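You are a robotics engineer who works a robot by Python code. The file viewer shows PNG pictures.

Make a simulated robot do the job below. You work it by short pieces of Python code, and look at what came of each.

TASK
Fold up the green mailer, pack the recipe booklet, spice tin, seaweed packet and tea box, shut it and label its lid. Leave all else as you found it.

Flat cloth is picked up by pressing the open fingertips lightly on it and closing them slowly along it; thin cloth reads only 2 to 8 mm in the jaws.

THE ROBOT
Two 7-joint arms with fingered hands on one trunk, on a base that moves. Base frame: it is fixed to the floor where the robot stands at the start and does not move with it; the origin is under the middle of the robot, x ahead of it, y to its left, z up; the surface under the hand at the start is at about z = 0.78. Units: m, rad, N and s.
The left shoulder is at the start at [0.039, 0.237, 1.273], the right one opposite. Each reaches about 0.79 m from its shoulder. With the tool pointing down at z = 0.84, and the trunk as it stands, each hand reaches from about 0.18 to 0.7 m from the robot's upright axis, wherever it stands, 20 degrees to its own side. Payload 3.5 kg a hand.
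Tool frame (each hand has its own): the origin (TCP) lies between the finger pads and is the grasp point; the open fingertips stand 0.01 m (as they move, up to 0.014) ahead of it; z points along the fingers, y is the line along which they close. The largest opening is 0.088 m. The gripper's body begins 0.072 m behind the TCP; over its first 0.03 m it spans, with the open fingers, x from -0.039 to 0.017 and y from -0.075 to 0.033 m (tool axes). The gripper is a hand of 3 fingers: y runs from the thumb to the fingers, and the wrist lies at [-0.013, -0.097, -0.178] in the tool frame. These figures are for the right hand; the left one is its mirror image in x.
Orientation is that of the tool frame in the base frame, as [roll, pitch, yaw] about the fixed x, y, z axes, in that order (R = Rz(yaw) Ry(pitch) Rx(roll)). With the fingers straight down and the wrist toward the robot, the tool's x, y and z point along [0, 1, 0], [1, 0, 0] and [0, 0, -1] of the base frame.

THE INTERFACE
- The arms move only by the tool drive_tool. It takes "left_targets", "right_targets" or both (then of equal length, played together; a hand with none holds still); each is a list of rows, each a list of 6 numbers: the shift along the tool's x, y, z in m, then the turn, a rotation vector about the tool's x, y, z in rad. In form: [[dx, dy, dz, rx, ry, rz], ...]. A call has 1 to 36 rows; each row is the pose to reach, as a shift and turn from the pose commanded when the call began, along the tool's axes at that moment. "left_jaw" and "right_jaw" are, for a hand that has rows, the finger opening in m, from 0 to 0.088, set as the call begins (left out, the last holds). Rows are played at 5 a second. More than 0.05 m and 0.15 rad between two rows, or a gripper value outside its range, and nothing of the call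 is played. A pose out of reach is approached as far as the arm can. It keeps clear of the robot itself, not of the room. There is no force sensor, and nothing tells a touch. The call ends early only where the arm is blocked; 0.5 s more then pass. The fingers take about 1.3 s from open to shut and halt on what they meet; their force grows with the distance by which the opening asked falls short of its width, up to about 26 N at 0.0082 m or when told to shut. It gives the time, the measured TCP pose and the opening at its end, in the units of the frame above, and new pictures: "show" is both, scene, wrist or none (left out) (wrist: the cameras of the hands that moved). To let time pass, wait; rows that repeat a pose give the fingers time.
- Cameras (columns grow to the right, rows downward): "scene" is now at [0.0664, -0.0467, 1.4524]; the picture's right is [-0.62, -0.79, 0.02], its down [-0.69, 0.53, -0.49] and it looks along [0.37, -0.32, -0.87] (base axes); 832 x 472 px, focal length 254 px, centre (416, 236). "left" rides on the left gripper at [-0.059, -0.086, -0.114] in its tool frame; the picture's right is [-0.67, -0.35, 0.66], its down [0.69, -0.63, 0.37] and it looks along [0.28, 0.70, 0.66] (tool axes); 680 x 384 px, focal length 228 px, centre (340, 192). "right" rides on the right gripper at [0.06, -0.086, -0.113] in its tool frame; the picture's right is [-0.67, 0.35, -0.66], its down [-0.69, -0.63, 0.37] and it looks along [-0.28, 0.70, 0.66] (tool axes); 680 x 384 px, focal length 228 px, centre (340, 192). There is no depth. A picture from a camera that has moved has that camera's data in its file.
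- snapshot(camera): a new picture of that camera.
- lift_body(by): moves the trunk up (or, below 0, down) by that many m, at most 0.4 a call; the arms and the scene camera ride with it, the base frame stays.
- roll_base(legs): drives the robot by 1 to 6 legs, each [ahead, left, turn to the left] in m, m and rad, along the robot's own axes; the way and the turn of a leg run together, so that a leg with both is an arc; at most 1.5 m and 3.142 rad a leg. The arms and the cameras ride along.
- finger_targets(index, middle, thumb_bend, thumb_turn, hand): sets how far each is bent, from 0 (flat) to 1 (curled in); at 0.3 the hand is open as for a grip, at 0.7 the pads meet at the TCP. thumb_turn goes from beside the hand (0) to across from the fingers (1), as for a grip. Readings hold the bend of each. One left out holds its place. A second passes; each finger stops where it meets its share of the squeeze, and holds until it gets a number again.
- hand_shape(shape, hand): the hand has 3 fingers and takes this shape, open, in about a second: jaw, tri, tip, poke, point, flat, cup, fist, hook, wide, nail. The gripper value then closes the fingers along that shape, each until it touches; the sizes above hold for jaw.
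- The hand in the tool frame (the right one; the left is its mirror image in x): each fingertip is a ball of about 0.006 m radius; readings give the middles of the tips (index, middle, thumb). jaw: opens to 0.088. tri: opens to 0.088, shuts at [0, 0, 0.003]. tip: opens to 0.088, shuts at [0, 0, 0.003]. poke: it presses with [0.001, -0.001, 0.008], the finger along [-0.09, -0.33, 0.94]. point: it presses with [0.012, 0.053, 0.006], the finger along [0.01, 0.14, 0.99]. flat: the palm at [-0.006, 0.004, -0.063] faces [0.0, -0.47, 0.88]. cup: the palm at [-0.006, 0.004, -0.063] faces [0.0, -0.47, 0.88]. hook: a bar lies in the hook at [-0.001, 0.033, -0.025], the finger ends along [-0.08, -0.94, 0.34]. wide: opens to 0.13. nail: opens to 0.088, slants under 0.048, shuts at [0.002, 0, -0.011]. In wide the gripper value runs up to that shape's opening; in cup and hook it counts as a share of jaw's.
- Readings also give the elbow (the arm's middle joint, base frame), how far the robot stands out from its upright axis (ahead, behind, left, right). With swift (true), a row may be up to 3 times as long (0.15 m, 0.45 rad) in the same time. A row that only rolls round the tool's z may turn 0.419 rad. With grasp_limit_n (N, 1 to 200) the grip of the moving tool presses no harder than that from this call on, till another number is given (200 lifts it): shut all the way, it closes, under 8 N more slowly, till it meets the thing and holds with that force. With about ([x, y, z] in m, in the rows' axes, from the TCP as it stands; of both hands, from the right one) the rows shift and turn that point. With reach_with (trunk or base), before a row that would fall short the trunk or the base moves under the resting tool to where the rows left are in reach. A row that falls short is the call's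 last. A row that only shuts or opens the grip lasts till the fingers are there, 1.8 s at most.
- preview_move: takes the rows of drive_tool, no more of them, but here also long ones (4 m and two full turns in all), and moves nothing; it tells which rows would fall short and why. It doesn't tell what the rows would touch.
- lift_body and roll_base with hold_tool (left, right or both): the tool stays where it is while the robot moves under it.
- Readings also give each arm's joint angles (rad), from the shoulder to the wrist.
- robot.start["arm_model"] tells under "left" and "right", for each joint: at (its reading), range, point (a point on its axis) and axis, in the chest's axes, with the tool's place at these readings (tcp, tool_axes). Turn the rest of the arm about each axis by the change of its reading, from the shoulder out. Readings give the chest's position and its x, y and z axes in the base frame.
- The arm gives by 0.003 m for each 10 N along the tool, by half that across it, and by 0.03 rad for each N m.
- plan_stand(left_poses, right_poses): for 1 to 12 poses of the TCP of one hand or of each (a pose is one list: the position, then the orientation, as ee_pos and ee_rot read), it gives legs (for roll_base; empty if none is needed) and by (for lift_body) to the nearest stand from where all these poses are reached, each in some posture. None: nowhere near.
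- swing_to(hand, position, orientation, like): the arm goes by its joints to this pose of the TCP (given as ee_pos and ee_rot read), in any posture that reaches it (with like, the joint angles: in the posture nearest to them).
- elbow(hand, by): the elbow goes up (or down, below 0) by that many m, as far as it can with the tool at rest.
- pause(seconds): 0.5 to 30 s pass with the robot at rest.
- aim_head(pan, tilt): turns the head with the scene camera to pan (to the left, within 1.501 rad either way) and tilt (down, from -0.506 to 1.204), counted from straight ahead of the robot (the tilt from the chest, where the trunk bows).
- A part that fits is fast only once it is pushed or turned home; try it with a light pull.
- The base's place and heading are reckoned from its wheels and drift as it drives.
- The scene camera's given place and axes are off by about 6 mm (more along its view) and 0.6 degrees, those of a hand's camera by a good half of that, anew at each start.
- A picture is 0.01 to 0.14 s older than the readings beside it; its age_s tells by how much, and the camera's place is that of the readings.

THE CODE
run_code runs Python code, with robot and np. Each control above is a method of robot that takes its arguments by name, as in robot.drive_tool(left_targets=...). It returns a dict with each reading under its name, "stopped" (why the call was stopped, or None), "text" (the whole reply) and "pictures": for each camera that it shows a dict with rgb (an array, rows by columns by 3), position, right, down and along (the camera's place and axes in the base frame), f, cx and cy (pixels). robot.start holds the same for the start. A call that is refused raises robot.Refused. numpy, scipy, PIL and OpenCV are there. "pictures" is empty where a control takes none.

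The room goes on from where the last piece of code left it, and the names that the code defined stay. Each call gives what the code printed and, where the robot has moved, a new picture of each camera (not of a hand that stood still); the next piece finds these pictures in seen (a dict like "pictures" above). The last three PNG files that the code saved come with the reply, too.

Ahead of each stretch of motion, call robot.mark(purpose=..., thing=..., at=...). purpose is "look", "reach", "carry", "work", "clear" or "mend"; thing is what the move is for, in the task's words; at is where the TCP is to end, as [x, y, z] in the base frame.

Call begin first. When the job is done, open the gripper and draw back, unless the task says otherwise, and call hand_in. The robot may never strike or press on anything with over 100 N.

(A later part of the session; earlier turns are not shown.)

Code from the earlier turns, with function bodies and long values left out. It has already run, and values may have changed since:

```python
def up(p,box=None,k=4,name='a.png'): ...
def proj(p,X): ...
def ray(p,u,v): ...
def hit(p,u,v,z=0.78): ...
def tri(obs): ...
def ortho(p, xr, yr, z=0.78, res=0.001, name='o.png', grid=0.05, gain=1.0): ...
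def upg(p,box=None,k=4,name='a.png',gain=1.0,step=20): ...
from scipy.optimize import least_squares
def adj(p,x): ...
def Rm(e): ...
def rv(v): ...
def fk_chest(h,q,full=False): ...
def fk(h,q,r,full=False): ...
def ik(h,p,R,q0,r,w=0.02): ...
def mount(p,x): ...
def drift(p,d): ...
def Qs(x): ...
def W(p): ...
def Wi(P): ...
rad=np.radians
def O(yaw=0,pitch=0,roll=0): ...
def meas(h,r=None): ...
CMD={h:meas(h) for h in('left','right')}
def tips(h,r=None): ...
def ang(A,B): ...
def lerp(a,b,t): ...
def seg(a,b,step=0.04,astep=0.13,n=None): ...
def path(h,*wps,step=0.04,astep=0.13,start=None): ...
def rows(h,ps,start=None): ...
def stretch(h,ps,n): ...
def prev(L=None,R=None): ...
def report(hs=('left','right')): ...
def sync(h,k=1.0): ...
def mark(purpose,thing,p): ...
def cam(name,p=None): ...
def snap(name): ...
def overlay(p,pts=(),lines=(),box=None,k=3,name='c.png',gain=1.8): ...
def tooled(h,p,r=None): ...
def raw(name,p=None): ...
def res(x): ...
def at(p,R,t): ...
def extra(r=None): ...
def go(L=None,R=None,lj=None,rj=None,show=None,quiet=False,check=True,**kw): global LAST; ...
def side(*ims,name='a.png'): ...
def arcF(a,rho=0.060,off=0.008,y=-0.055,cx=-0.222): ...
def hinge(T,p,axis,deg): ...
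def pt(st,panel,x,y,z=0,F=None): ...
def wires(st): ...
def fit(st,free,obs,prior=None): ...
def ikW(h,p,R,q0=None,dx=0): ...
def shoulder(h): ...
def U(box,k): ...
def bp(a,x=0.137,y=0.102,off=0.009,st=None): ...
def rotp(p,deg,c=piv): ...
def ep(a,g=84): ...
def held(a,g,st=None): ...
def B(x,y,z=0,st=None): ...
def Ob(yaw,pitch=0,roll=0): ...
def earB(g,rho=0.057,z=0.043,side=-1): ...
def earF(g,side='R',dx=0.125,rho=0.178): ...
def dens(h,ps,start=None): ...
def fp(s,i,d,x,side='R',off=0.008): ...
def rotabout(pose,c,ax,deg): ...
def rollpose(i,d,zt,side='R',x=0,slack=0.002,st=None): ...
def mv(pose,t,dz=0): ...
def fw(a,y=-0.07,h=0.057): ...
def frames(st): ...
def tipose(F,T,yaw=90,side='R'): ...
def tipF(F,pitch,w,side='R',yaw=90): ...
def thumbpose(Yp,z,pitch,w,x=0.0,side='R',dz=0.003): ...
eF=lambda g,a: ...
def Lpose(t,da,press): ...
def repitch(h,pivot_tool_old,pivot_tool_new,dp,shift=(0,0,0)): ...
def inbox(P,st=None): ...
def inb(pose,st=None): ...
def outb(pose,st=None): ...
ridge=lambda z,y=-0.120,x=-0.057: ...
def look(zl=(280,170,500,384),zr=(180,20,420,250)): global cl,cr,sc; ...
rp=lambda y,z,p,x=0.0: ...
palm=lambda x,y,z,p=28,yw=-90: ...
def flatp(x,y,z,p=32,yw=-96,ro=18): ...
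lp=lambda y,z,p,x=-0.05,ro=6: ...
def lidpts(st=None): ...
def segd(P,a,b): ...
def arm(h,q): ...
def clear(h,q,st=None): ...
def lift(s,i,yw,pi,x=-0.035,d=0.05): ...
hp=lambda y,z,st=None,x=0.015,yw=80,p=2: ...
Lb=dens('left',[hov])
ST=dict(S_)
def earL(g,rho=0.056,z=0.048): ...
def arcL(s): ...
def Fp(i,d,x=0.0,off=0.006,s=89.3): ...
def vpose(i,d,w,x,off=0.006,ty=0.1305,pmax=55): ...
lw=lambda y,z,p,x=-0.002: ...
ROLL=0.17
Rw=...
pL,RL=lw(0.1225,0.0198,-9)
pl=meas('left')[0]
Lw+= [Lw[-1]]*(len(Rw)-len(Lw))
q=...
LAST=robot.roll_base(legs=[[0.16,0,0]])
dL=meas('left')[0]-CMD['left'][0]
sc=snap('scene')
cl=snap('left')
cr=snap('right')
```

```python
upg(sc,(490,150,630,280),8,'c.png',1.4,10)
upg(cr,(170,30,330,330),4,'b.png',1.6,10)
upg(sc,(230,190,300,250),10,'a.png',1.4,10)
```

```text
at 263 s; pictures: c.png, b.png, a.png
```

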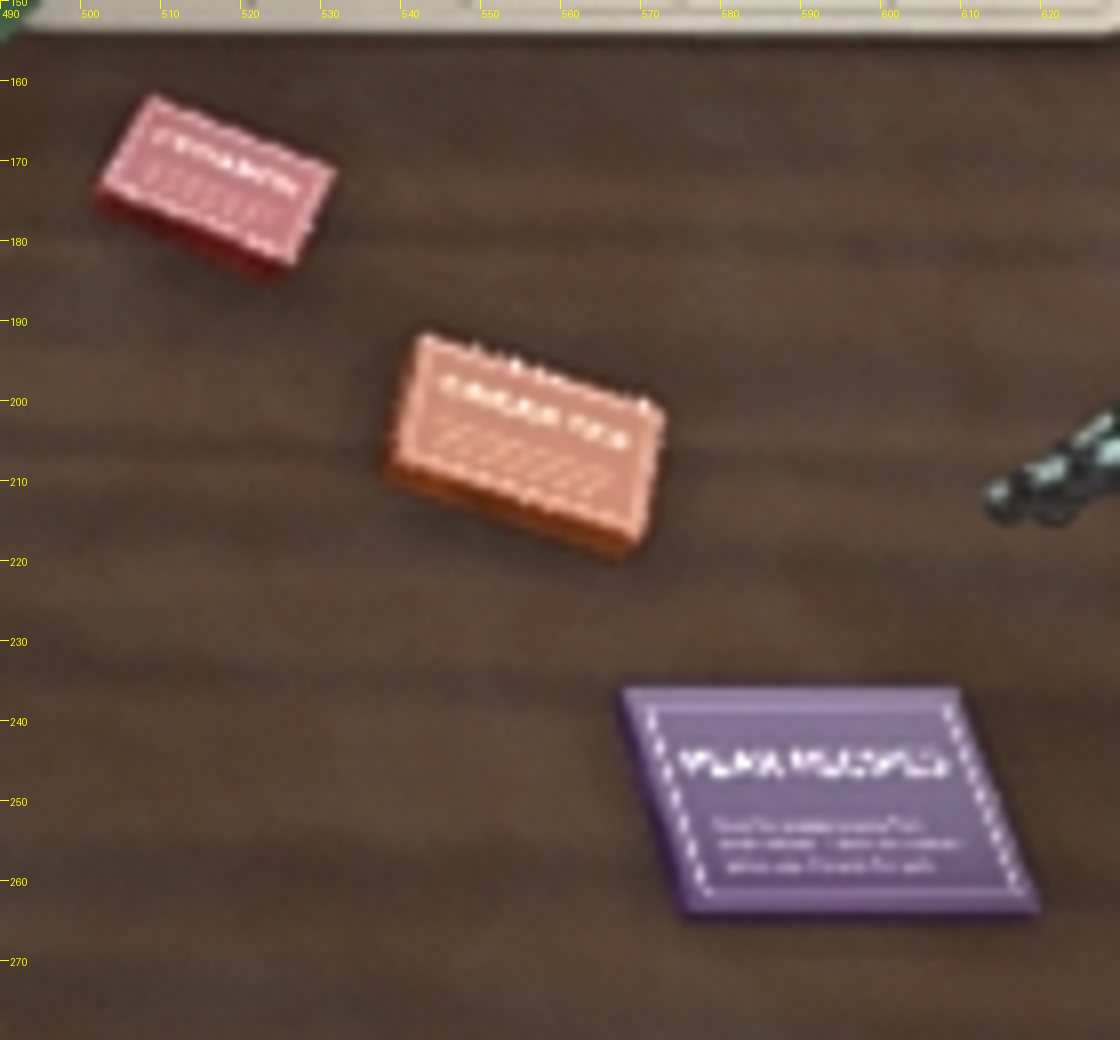

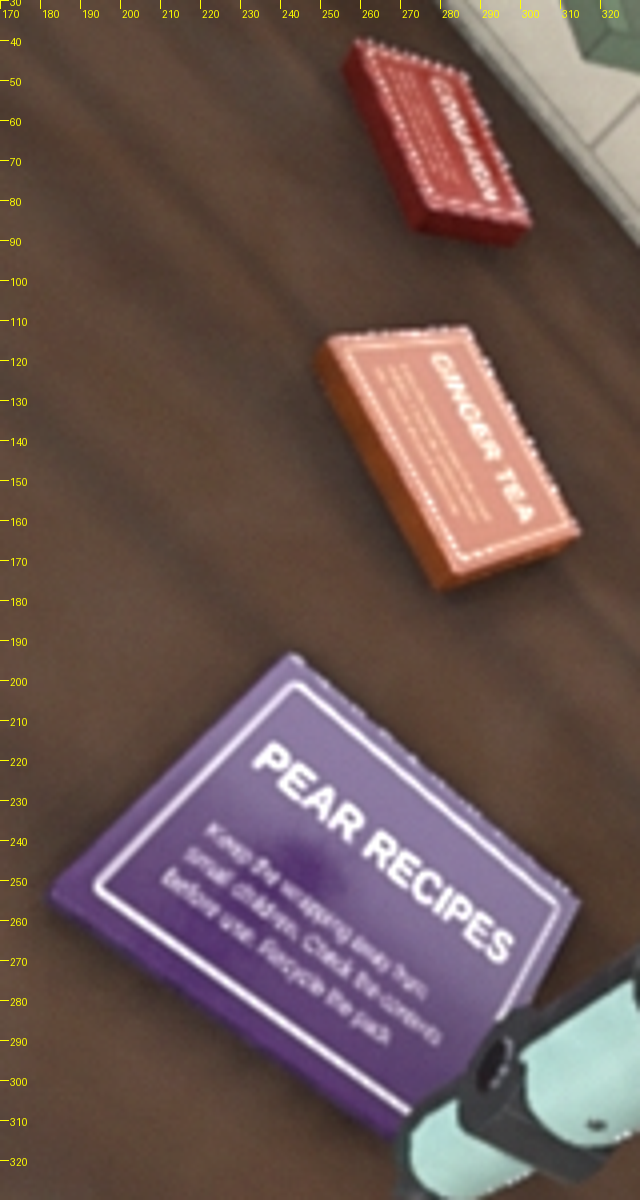

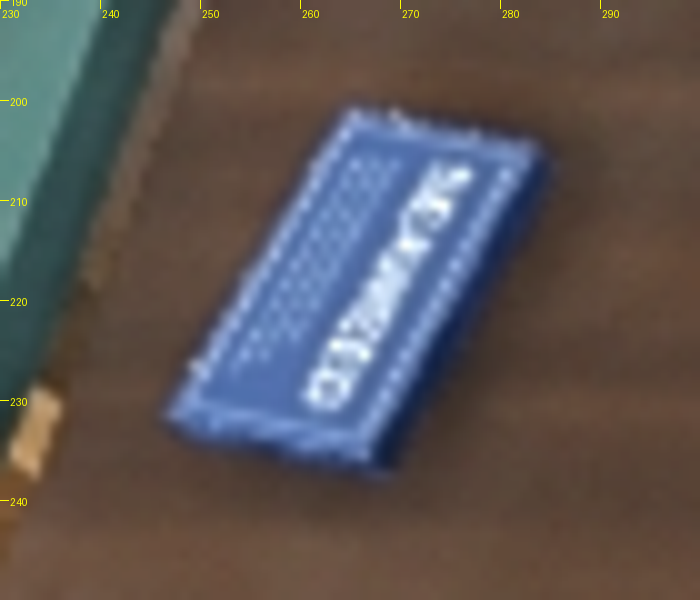

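```python
ZT=-0.002
def cub(c,sx,sy,top): 
    return np.array([c[0],c[1],ZT+(c[5] if top else 0)])+rv([0,0,rad(c[2])])@np.array([sx*c[3]/2,sy*c[4]/2,0])
def fitcub(obs,c0):
    f=lambda c:np.r_[np.concatenate([proj(p,cub(c,sx,sy,t))-uv for p,uv,sx,sy,t in obs]),(c[5]-c0[5])*50]
    so=least_squares(f,c0,x_scale=[.001,.001,1,.001,.001,.001]); print('x,y,yaw,dx,dy,h',so.x.round(4),'res',so.fun.round(1)); return so.x
us=U((490,150),8); ur=U((170,30),4); uw=U((230,190),10)
BK=fitcub([(sc,us(622,687),1,1,1),(sc,us(958,687),1,-1,1),(sc,us(1040,912),-1,-1,1),(sc,us(688,912),-1,1,1),(cr,ur(293,653),1,1,1),(cr,ur(581,903),1,-1,1),(cr,ur(52,893),-1,1,1)],[-0.093,-0.43,0,0.075,0.105,0.008])
TIN=fitcub([(sc,us(152,92),1,1,1),(sc,us(338,170),1,-1,1),(sc,us(294,268),-1,-1,1),(sc,us(100,185),-1,1,1),(sc,us(275,287),-1,-1,0),(cr,ur(358,36),-1,1,1),(cr,ur(469,72),1,1,1),(cr,ur(532,225),1,-1,1),(cr,ur(427,210),-1,-1,1),(cr,ur(412,232),-1,-1,0),(cr,ur(343,62),-1,1,0)],[0.14,-0.28,-29,0.046,0.068,0.016])
TEA=fitcub([(sc,us(420,331),1,1,1),(sc,us(666,408),1,-1,1),(sc,us(643,540),-1,-1,1),(sc,us(394,460),-1,1,1),(sc,us(620,560),-1,-1,0),(cr,ur(329,337),-1,1,1),(cr,ur(470,325),1,1,1),(cr,ur(581,532),1,-1,1),(cr,ur(457,573),-1,-1,1),(cr,ur(441,592),-1,-1,0),(cr,ur(316,357),-1,1,0)],[0.035,-0.365,-24,0.055,0.08,0.015])
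SW=fitcub([(sc,uw(350,105),1,1,1),(sc,uw(542,143),1,-1,1),(sc,uw(372,455),-1,-1,1),(sc,uw(165,413),-1,1,1),(sc,uw(392,478),-1,-1,0),(sc,uw(560,168),1,-1,0)],[0,0.39,-12,0.095,0.05,0.012])
us=U((300,40),4.5)
obs=[(sc,us(163,386),'dL',0.278,0.178),(sc,us(920,381),'dR',0.278,-0.178),(sc,us(320,912),'base',-0.0807,0.1235),(sc,us(768,906),'base',-0.0807,-0.1235),(sc,us(302,860),'front',-0.1547,0.1215),(sc,us(795,853),'front',-0.1547,-0.1215),(sc,us(722,677),'base',0.0795,-0.1145),
(cl,(454.5,175),'base',-0.0807,0.1235),(cl,(426,96),'front',-0.1547,0.1215),(cl,(292,289.5),'base',0.0807,0.1235),(cl,(251,120),'base',0.0795,-0.1145)]
ST=fit(dict(ST,x=0.005,y=-0.005,yaw=0),['x','y','yaw','front','back'],obs)
print('L tips box',np.round(inbox(tips('left')),4).tolist())
```

```text
x,y,yaw,dx,dy,h [-0.0931 -0.4288  0.2587  0.0741  0.1043  0.0082] res [-0.  -0.1 -0.7 -0.1 -0.1 -0.5  0.3 -0.4  0.1  0.2  0.2  0.3 -0.3 -0.   0. ]
x,y,yaw,dx,dy,h [  0.1441  -0.2826 -31.0866   0.0477   0.0716   0.0142] res [-0.7 -0.1 -0.3  0.1 -0.7 -0.7 -0.5 -0.9 -0.3  0.1 -0.1 -0.1 -0.5  0.5  0.4  1.   0.5 -0.8 -0.4  0.5 -0.5  1.1 -0.1]
x,y,yaw,dx,dy,h [  0.0369  -0.3666 -22.8318   0.0544   0.0805   0.0132] res [-0.3 -0.2 -0.8 -0.3 -0.6 -0.7 -0.8 -1.  -0.5 -0.6  0.3 -0.4 -0.2  0.6  0.3  0.7  0.7  0.4 -0.7  0.2 -0.8  1.  -0.1]
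x,y,yaw,dx,dy,h [ -0.0083   0.3893 -12.5215   0.095    0.0552   0.0112] res [-0.1  0.  -0.   0.1 -0.2  0.1  0.1 -0.   0.1 -0.1  0.1 -0.1 -0. ]
{'x': 0.0066, 'y': -0.0091, 'yaw': 0.9449, 'front': 85.04, 'back': 84.0379} res [ 1.7  0.4  0.7 -0.2  1.   0.6  0.6  0.8  0.8  0.6  0.7  1.   1.  -0.3  0.6 -0.8  0.9  1.5 -1.1 -2.   0.9  5.2]
L tips box [[-0.0017, 0.1152, 0.0176], [0.0093, 0.1142, 0.0163], [0.0002, 0.1305, 0.0198]]
at 263 s; pictures: none, as the robot has not moved
```

```python
def gp(c,z,yaw=0,pitch=1): 
    R=O(c[2]+yaw,pitch); return (np.array([c[0],c[1],z]),R)
def shift(P,d): return (P[0]+np.asarray(d,float),P[1])
pL,RL=CMD['left']
bk=lambda z: shift(gp(BK,z),[0,0.001,0])
Rw=path('right',bk(0.05),bk(0.018),step=0.016)
La=[(pL,RL),(pL,RL),(pL+[0,0,0.02],RL),(pL+[0,0,0.05],RL),lw(0.121,0.098,-4,x=-0.008)]
Rw=[CMD['right']]*0+stretch('right',Rw,len(La))
mark('reach','recipe booklet',bk(0.005)[0])
go(L=La,R=Rw,lj=0.034,quiet=True)
Lb=dens('left',[(np.array([-0.012,0.17,0.108]),O(-90,-1)),(np.array([-0.01,0.33,0.10]),O(-99,0)),gp(SW,0.07,-90)])
go(L=Lb,R=[bk(0.018)],lj=0.075)
sc=snap('scene'); cl=snap('left'); cr=snap('right')
def cubw(c): return [[cub(c,sx,sy,1) for sx,sy in[(1,1),(1,-1),(-1,-1),(-1,1),(1,1)]]]
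overlay(sc,[],wires(ST),(340,150,500,260),6,'c.png',1.8)
overlay(cr,[],cubw(BK),(150,80,480,384),3,'b.png',1.6)
overlay(cl,[],cubw(SW),(200,80,530,384),3,'a.png',1.6)
```

```text
Traceback (most recent call last):
  File "code180", line 11, in <module>
    go(L=La,R=Rw,lj=0.034,quiet=True)
    ~~^^^^^^^^^^^^^^^^^^^^^^^^^^^^^^^
  File "code23", line 22, in go
    LAST=robot.drive_tool(**k)
Refused: row 5 steps farther than a row can; nothing moved
at 263 s; pictures: scene
```

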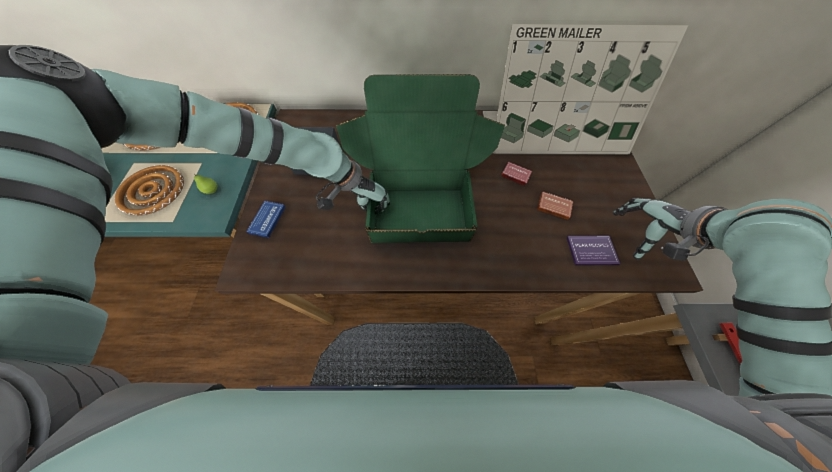

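```python
La=[(pL,RL)]+dens('left',[(pL+[0,0,0.008],RL),(pL+[0,0,0.03],RL),lerp((pL+[0,0,0.055],RL),lw(0.121,0.075,-4,x=-0.008),0.5),lw(0.121,0.098,-4,x=-0.008)])
Rw=path('right',bk(0.05),step=0.016)
go(L=La,R=Rw,lj=0.034,quiet=True)
Lb=dens('left',[(np.array([-0.012,0.17,0.108]),O(-90,-1)),(np.array([-0.01,0.33,0.10]),O(-99,0)),gp(SW,0.07,-90)])
go(L=Lb,R=[bk(0.018)],lj=0.075)
sc=snap('scene'); cl=snap('left'); cr=snap('right')
def cubw(c): return [[cub(c,sx,sy,1) for sx,sy in[(1,1),(1,-1),(-1,-1),(-1,1),(1,1)]]]
overlay(sc,[],wires(ST),(340,150,500,260),6,'c.png',1.8)
overlay(cr,[],cubw(BK),(150,80,480,384),3,'b.png',1.6)
overlay(cl,[],cubw(SW),(200,80,530,384),3,'a.png',1.6)
```

```text
NOTE ["left joints allow a turn about the tool's z of: [4.014, -0.524]", "right joints allow a turn about the tool's z of: [3.491, -4.538]"]
NOTE ["left joints allow a turn about the tool's z of: [2.967, -1.047]", "right joints allow a turn about the tool's z of: [3.491, -4.538]"]
t 269.9
left tcp [-0.0089  0.3909  0.0695] err mm [-0.6  1.6 -0.5] rot [-0.1 -0.   0.1] open 0.076 jaw [0.36, 0.36, 0.35, 0.98]
   tipsW [[-0.0231, 0.35, 0.0668], [-0.0084, 0.3462, 0.0669], [0.0009, 0.4336, 0.0659]] tool [[-0.005, 0.0429, 0.0035], [0.0101, 0.0435, 0.0035], [0.0003, -0.0439, 0.0027]] q [1.056, 1.326, -1.285, 1.285, 2.789, -1.524, -1.421]
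right tcp [-0.0942 -0.4276  0.0182] err mm [-1.1  0.2  0.2] rot [0.2 0.1 0. ] open 0.0814 jaw [0.31, 0.3, 0.34, 0.98]
   tipsW [[-0.0452, -0.423, 0.0172], [-0.0443, -0.4358, 0.0157], [-0.1443, -0.4279, 0.016]] tool [[0.0044, 0.049, 0.0018], [-0.0084, 0.0498, 0.0033], [-0.0001, -0.0501, 0.0014]] q [-0.169, 0.548, 0.38, 2.04, 1.131, -1.449, 0.319]
at 270 s; pictures: scene, right, left, c.png, b.png, a.png
```

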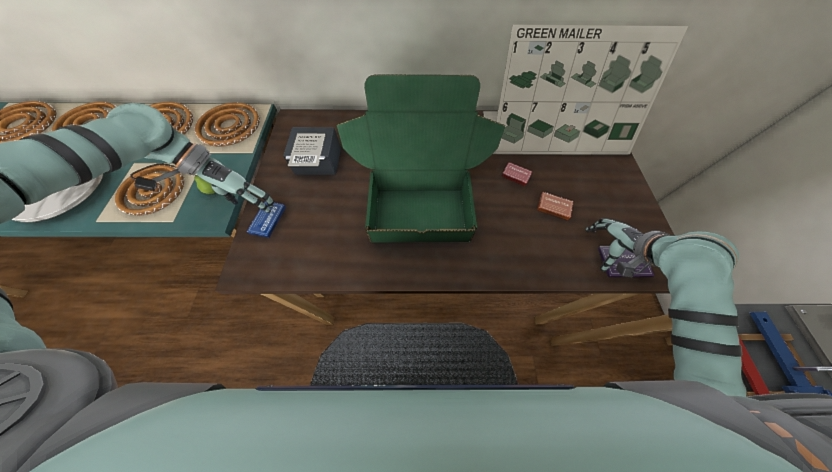

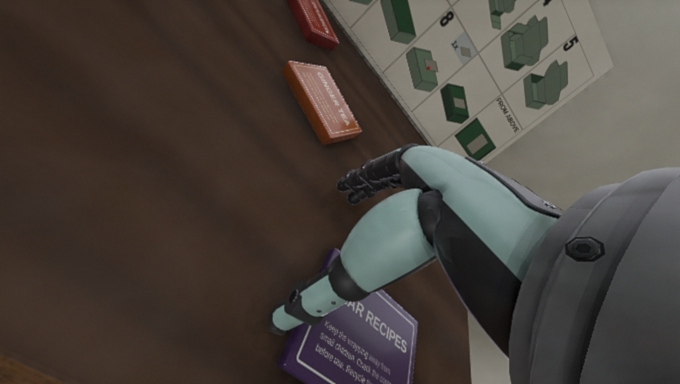

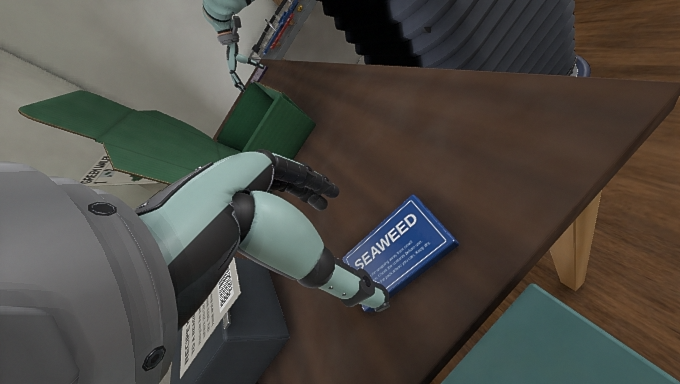

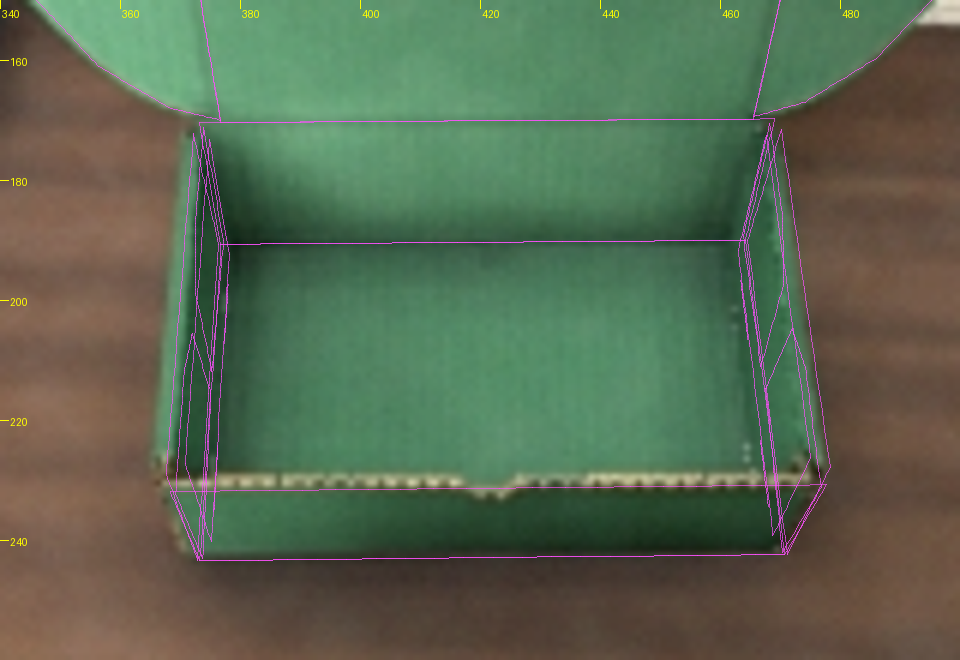

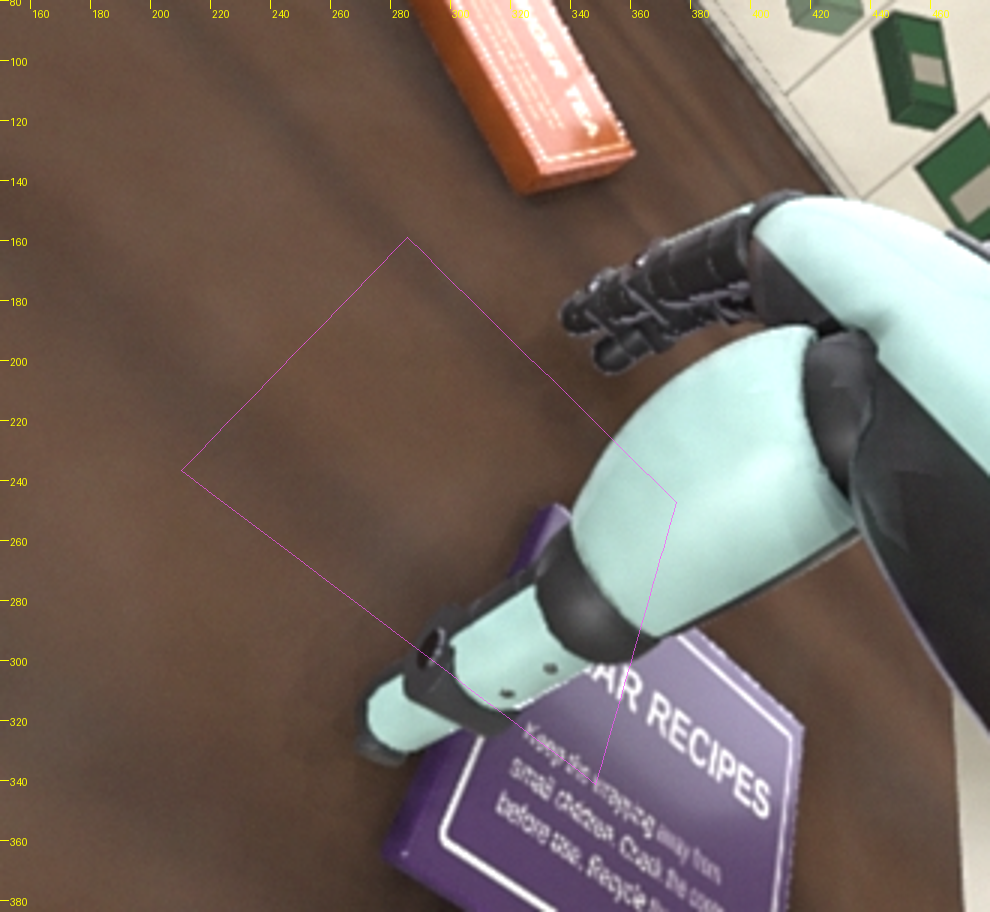

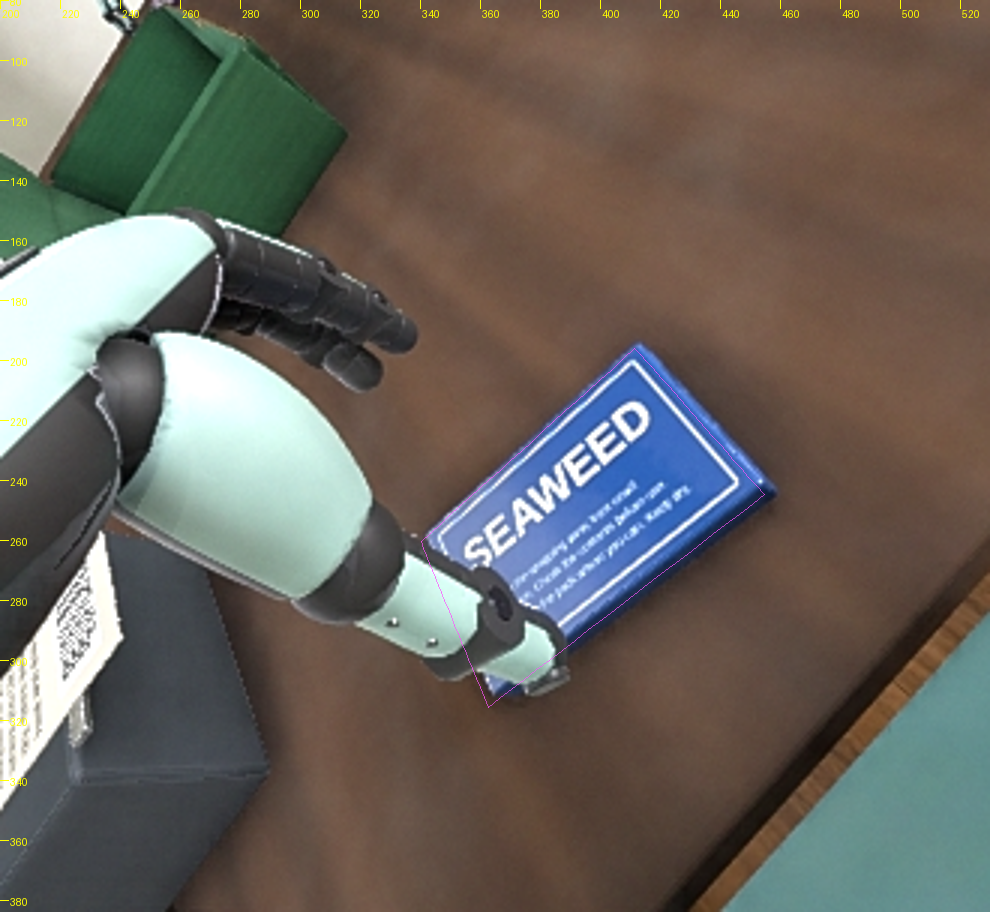

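```python
upg(sc,(570,210,690,300),8,'c.png',1.5,10)
upg(cr,(260,230,440,384),5,'b.png',1.6,10)
overlay(sc,[],cubw(TIN)+cubw(TEA)+cubw(SW),(230,140,620,260),3,'a.png',1.5)
```

```text
at 270 s; pictures: c.png, b.png, a.png
```

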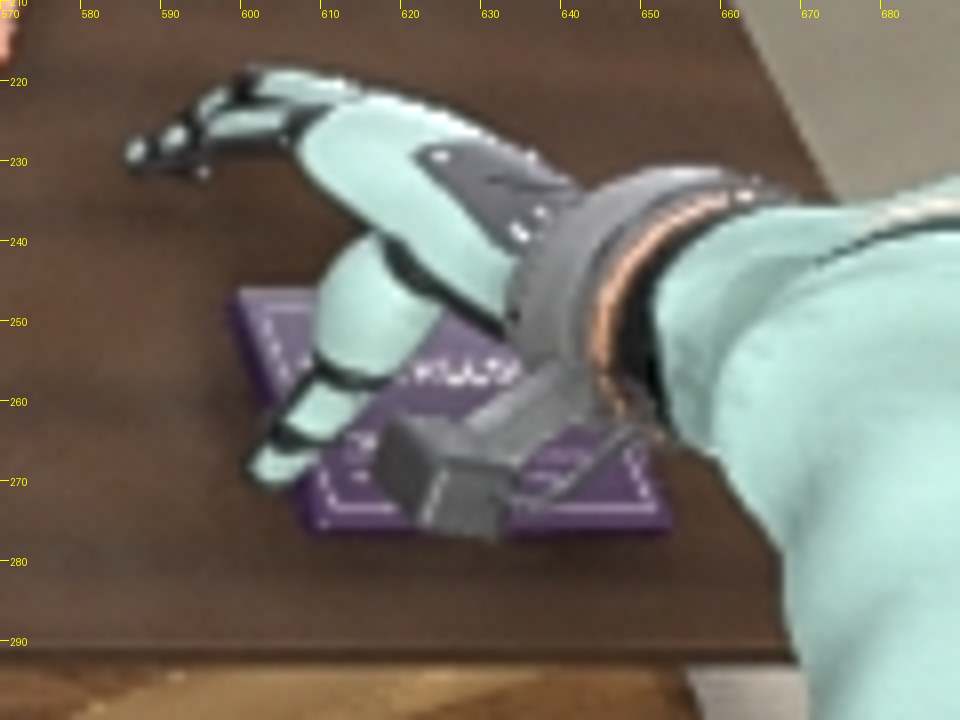

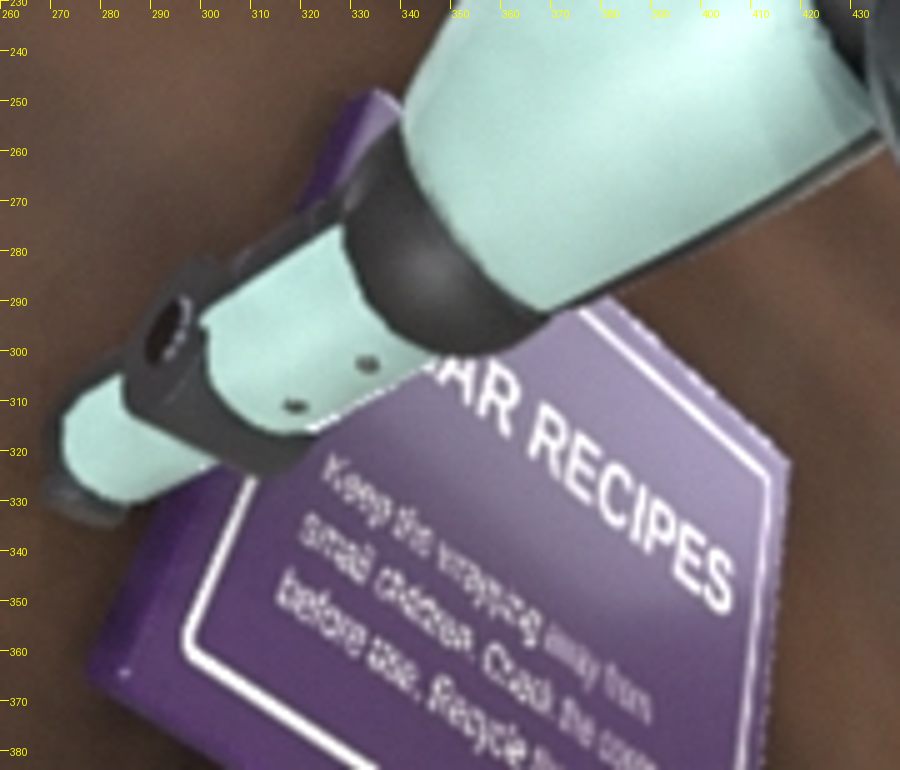

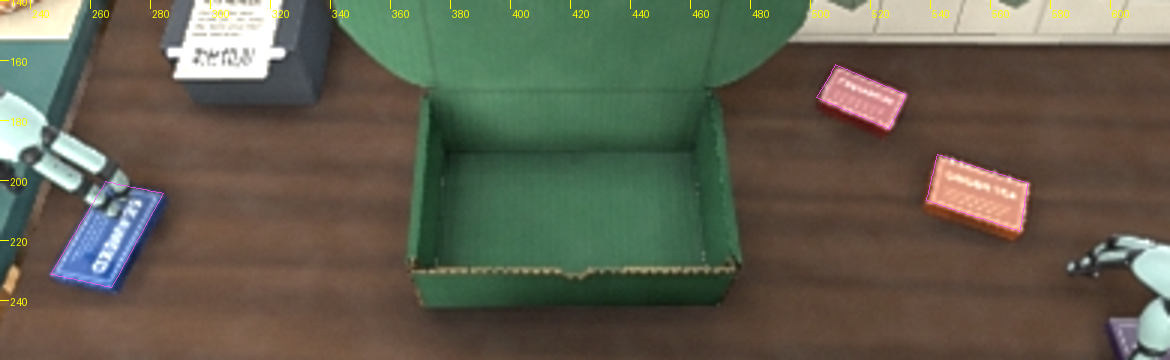

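```python
us=U((570,210),8); ur=U((260,230),5)
BK0=BK.copy()
BK=fitcub([(sc,us(238,288),1,1,1),(sc,us(672,528),-1,-1,1),(sc,us(318,527),-1,1,1),(cr,ur(380,88),1,1,1),(cr,ur(792,460),1,-1,1),(cr,ur(122,680),-1,1,1),(cr,ur(88,662),-1,1,0)],[-0.12,-0.5,0,0.074,0.104,0.008])
print('shift',BK[:2]-BK0[:2])
us=U((340,150),6); ul=U((200,80),3)
SW=fitcub([(cl,ul(640,346),-1,-1,1),(cl,ul(768,488),-1,1,1),(cl,ul(777,492),-1,1,0),(cl,ul(427,538),1,-1,1),(cl,ul(490,697),1,1,1),(sc,uw(542,143),1,-1,1),(sc,uw(372,455),-1,-1,1),(sc,uw(165,413),-1,1,1)],SW)
obs=[(sc,(336.3,124),'dL',0.278,0.178),(sc,(504,124.5),'dR',0.278,-0.178),(sc,us(183,550),'base',-0.0807,0.1235),(sc,us(783,552),'base',-0.0807,-0.1235),(sc,us(160,484),'front',-0.1547,0.1215),(sc,us(818,483),'front',-0.1547,-0.1215),(cl,ul(346,134),'base',-0.0807,0.1235),(cl,ul(245,36),'front',-0.1547,0.1215)]
ST=fit(ST,['x','y','yaw','front','back'],obs)
bk=lambda z: shift(gp(BK,z),[0,0.001,0])
Rw=path('right',shift(lerp(CMD['right'],bk(0.018),0.25),[0,0,0.007]),shift(lerp(CMD['right'],bk(0.018),0.8),[0,0,0.007]),bk(0.017),step=0.025)
mark('reach','recipe booklet',bk(0.005)[0])
go(R=Rw)
cr=snap('right'); overlay(cr,[],cubw(BK),(150,80,480,384),3,'b.png',1.6)
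```

```text
x,y,yaw,dx,dy,h [-0.12   -0.4983  0.2019  0.0744  0.1047  0.0075] res [-1.  -0.  -0.3 -1.  -0.6 -0.9  0.4 -0.1 -0.1  0.4  0.2 -0.7 -0.2  1.2 -0. ]
shift [-0.0269 -0.0695]
x,y,yaw,dx,dy,h [ -0.0101   0.3888 -12.6316   0.0947   0.0533   0.0106] res [ 0.1 -0.  -1.  -0.8  0.8  1.2 -0.4  0.3  0.2 -0.   0.1  0.9 -0.1  0.9  0.9  0.9 -0. ]
{'x': 0.0093, 'y': -0.0052, 'yaw': 0.5703, 'front': 83.9638, 'back': 83.7173} res [ 1.   0.8 -0.  -0.5  0.3  0.5 -0.7 -0.3 -0.2  0.4 -0.6  0.1 -0.5 -0.4  0.4  0.7]
NOTE ["right joints allow a turn about the tool's z of: [3.491, -4.189]"]
t 271.4
right tcp [-0.1209 -0.4979  0.017 ] err mm [-0.9 -0.7  0. ] rot [0.3 0.1 0.1] open 0.0814 jaw [0.31, 0.3, 0.34, 0.98]
   tipsW [[-0.0719, -0.4933, 0.016], [-0.071, -0.5061, 0.0145], [-0.171, -0.4982, 0.0148]] tool [[0.0044, 0.049, 0.0018], [-0.0084, 0.0498, 0.0033], [-0.0001, -0.0501, 0.0014]] q [-0.237, 0.621, 0.525, 1.901, 1.311, -1.375, 0.106]
at 271 s; pictures: scene, right, b.png
```

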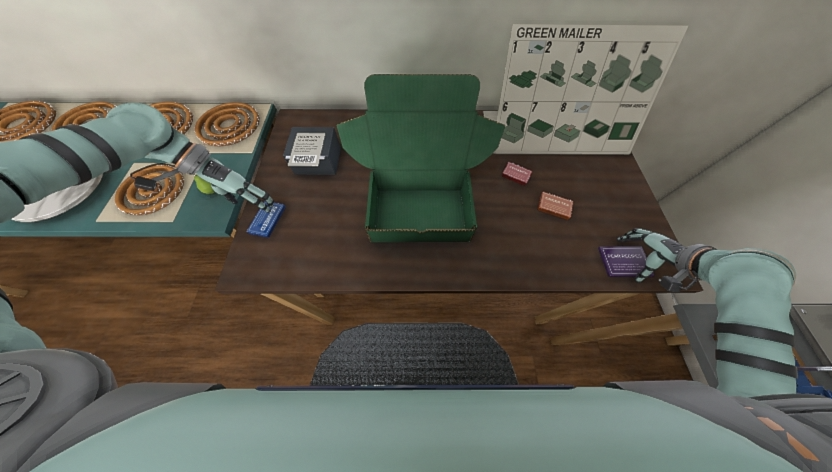

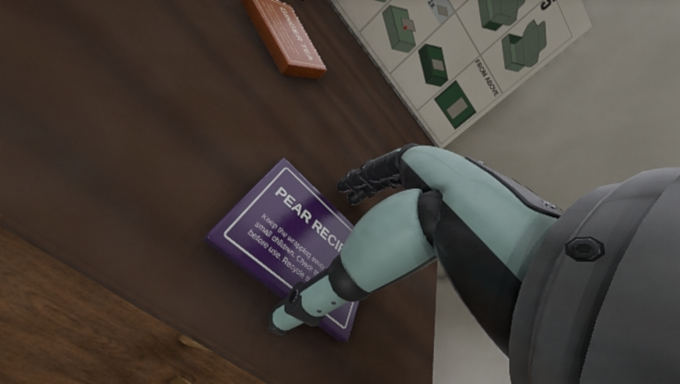

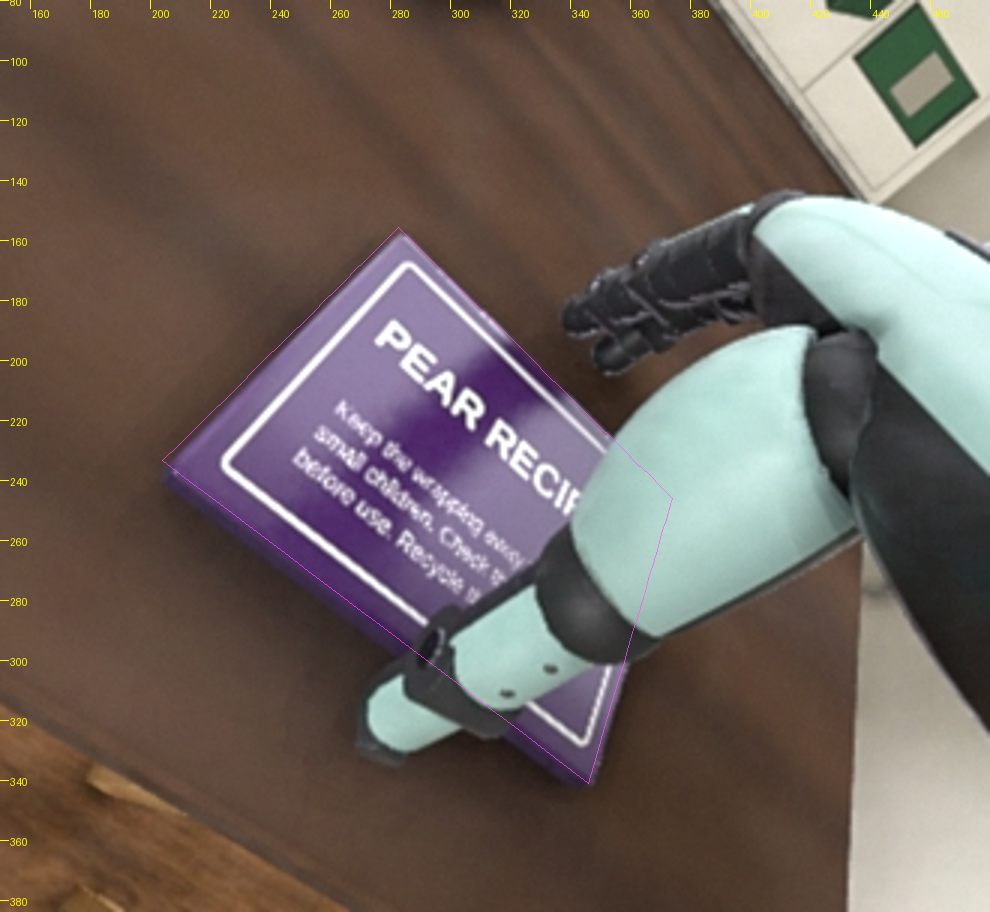

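```python
go(R=[bk(0.010),bk(0.005)])
go(R=[bk(0.005)],rj=0.0,grasp_limit_n=16)
mark('carry','recipe booklet',B(0,-0.046,0.007))
go(R=[bk(0.012),bk(0.03),shift(bk(0.06),[0.005,0.02,0])])
cr=snap('right'); upg(cr,(150,80,480,384),3,'b.png',1.6)
```

```text
NOTE ["right joints allow a turn about the tool's z of: [3.491, -4.189]"]
t 274.1
right tcp [-0.1214 -0.4986  0.0048] err mm [-1.5 -1.3 -0.2] rot [0.2 0.1 0.1] open 0.0812 jaw [0.31, 0.3, 0.34, 0.98]
   tipsW [[-0.0724, -0.494, 0.0038], [-0.0715, -0.5067, 0.0023], [-0.1715, -0.4989, 0.0026]] tool [[0.0044, 0.049, 0.0018], [-0.0084, 0.0498, 0.0033], [-0.0001, -0.0501, 0.0014]] q [-0.234, 0.6, 0.511, 1.878, 1.288, -1.347, 0.072]
NOTE ["right joints allow a turn about the tool's z of: [3.491, -4.189]"]
t 274.9
right tcp [-0.1219 -0.4983  0.0049] err mm [-2.  -1.1 -0.1] rot [0.2 0.1 0.1] open 0.0692 jaw [0.37, 0.36, 0.4, 0.98]
   tipsW [[-0.0795, -0.4933, 0.0025], [-0.0787, -0.5073, 0.0029], [-0.1642, -0.4993, 0.0021]] tool [[0.0048, 0.0424, 0.0031], [-0.0092, 0.0432, 0.0026], [-0.0008, -0.0423, 0.0021]] q [-0.234, 0.602, 0.511, 1.878, 1.288, -1.349, 0.073]
NOTE ["right joints allow a turn about the tool's z of: [3.491, -4.538]"]
t 276.0
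right tcp [-0.1158 -0.4763  0.0599] err mm [-0.9  1.  -0.1] rot [-0.   0.2  0.1] open 0.0683 jaw [0.38, 0.37, 0.43, 0.99]
   tipsW [[-0.0749, -0.471, 0.0576], [-0.0739, -0.4853, 0.0573], [-0.1549, -0.4762, 0.0575]] tool [[0.0051, 0.0409, 0.0029], [-0.0092, 0.0418, 0.0032], [0.0003, -0.0391, 0.0019]] q [-0.241, 0.682, 0.525, 2.035, 1.342, -1.48, 0.295]
at 276 s; pictures: scene, right, b.png
```

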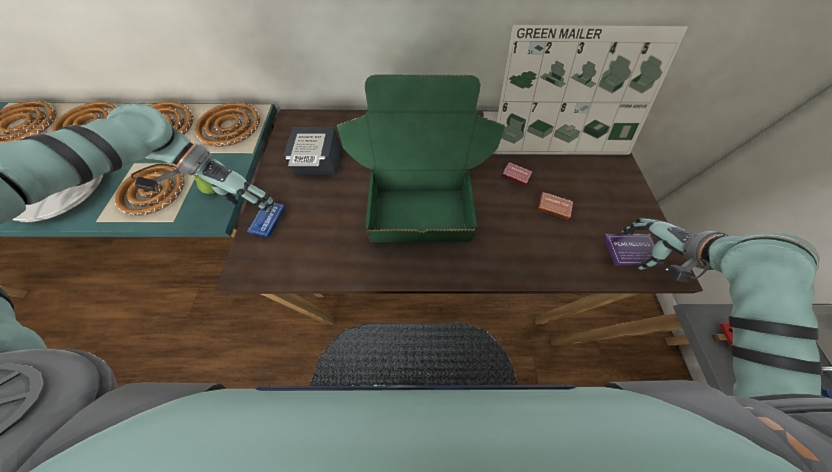

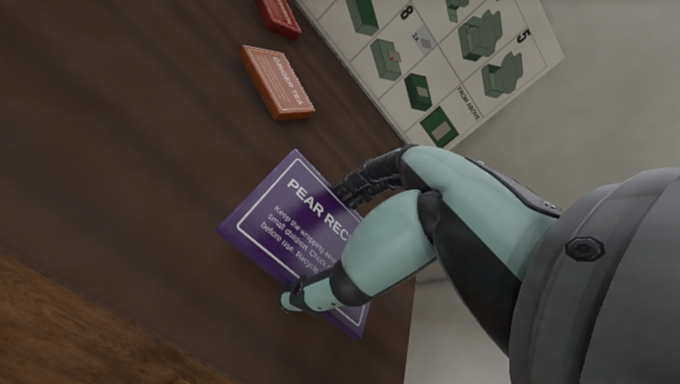

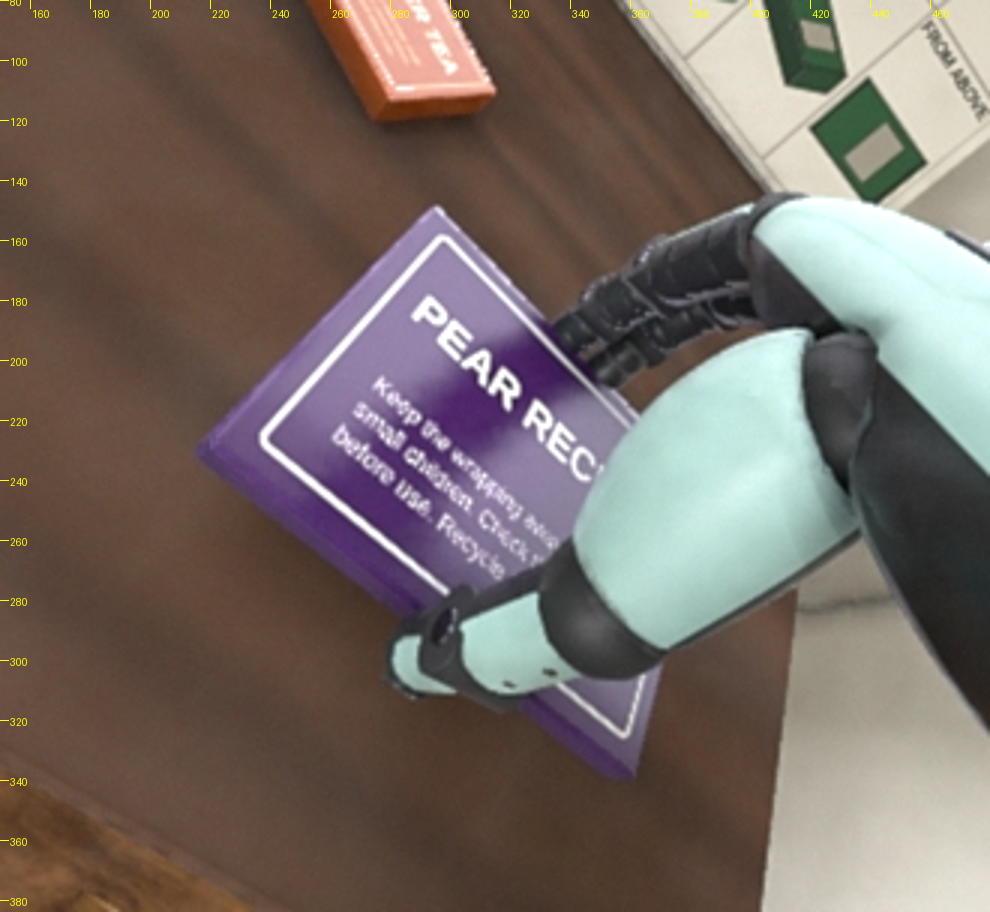

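```python
bp_=lambda x,y,z,yw=0,p=1: outb((np.array([x,y,z]),O(yw,p)))
Rw=dens('right',[(np.array([-0.09,-0.39,0.097]),O(0,1)),bp_(-0.012,-0.15,0.108),bp_(-0.002,-0.06,0.104),bp_(0,-0.045,0.075),bp_(0,-0.045,0.035)])+[bp_(0,-0.045,0.018),bp_(0,-0.045,0.0085)]
go(R=Rw)
sc=snap('scene'); cr=snap('right'); overlay(cr,[],wires(ST),None,2,'b.png',1.6)
```

```text
NOTE ["right joints allow a turn about the tool's z of: [0.698, -5.236]"]
t 279.5
right tcp [ 0.0093 -0.0499  0.01  ] err mm [-0.4  0.3  1.5] rot [-0.1 -0.1 -0. ] open 0.0681 jaw [0.38, 0.37, 0.43, 0.99]
   tipsW [[0.0502, -0.0444, 0.0079], [0.0513, -0.0587, 0.0076], [-0.0297, -0.05, 0.0074]] tool [[0.0051, 0.0409, 0.0029], [-0.0092, 0.0418, 0.0032], [0.0003, -0.0391, 0.0019]] q [0.538, 0.3, -0.707, 1.841, 0.555, -1.806, 1.454]
at 279 s; pictures: scene, right, b.png
```

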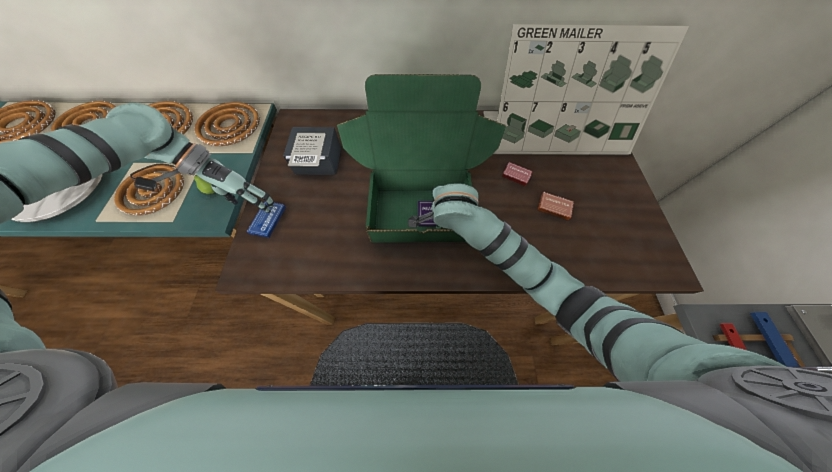

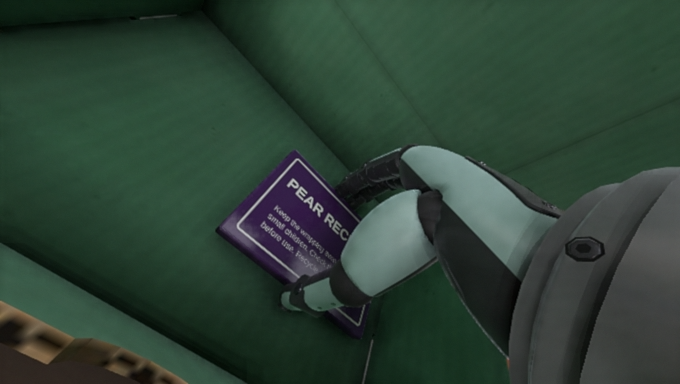

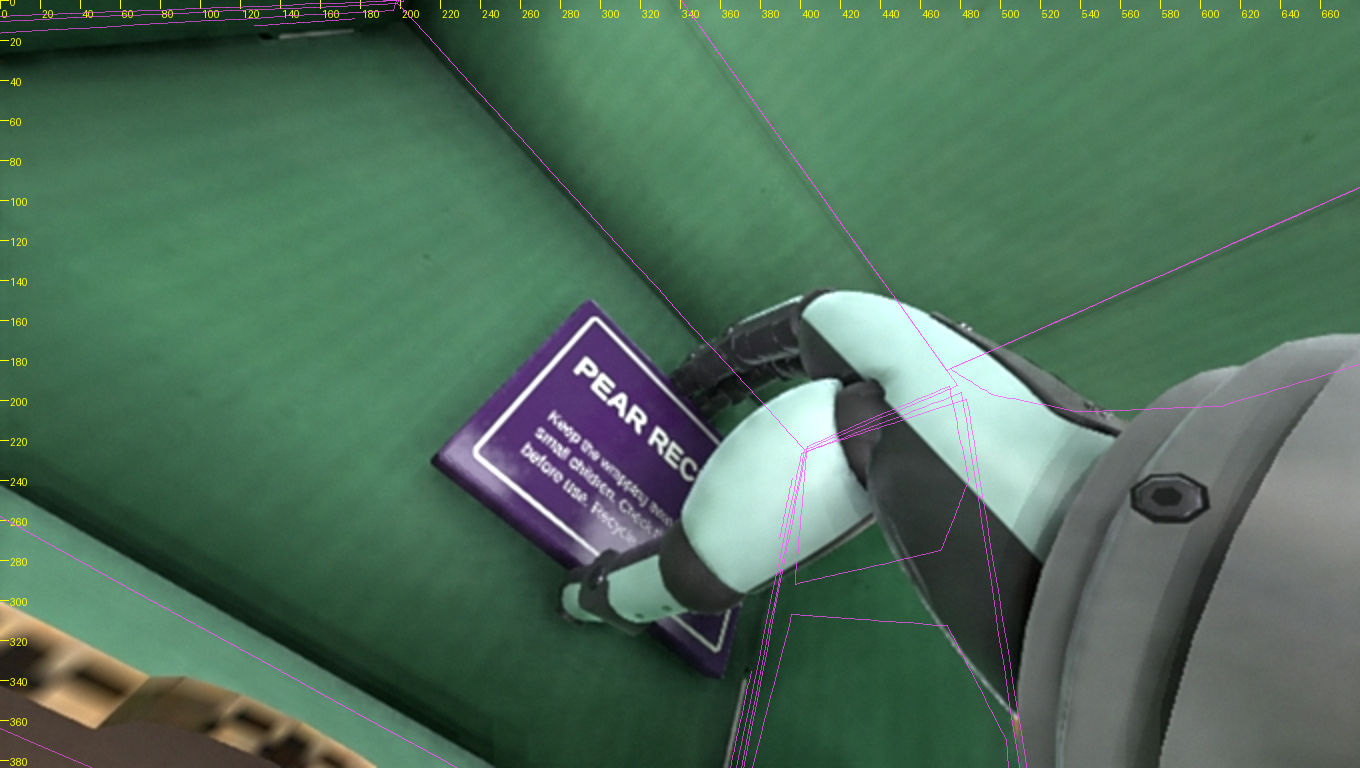

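```python
import inspect
report()
ps=snap('scene'); pr=snap('right'); pl=snap('left')
```

```text
left tcp [-0.0106  0.3917  0.0693] err mm [-2.3  2.4 -0.7] rot [-0.1 -0.   0.1] open 0.076 jaw [0.36, 0.36, 0.35, 0.98]
   tipsW [[-0.0248, 0.3508, 0.0666], [-0.0102, 0.347, 0.0667], [-0.0009, 0.4344, 0.0657]] tool [[-0.005, 0.0429, 0.0035], [0.0101, 0.0435, 0.0035], [0.0003, -0.0439, 0.0027]] q [1.056, 1.33, -1.283, 1.29, 2.787, -1.52, -1.421]
right tcp [ 0.0093 -0.0499  0.01  ] err mm [-0.4  0.3  1.5] rot [-0.1 -0.1 -0. ] open 0.0681 jaw [0.38, 0.37, 0.43, 0.99]
   tipsW [[0.0502, -0.0444, 0.0079], [0.0513, -0.0587, 0.0076], [-0.0297, -0.05, 0.0074]] tool [[0.0051, 0.0409, 0.0029], [-0.0092, 0.0418, 0.0032], [0.0003, -0.0391, 0.0019]] q [0.538, 0.3, -0.707, 1.841, 0.555, -1.806, 1.454]
at 279 s; pictures: none, as the robot has not moved
```

```python
overlay(ps,[],cubw(TIN)+cubw(TEA)+cubw(SW)+wires(ST),None,2,'a.png',1.3)
overlay(pr,[],cubw(TIN)+cubw(TEA),None,2,'b.png',1.6)
overlay(pl,[],cubw(SW),None,2,'c.png',1.6)
```

```text
at 279 s; pictures: a.png, b.png, c.png
```

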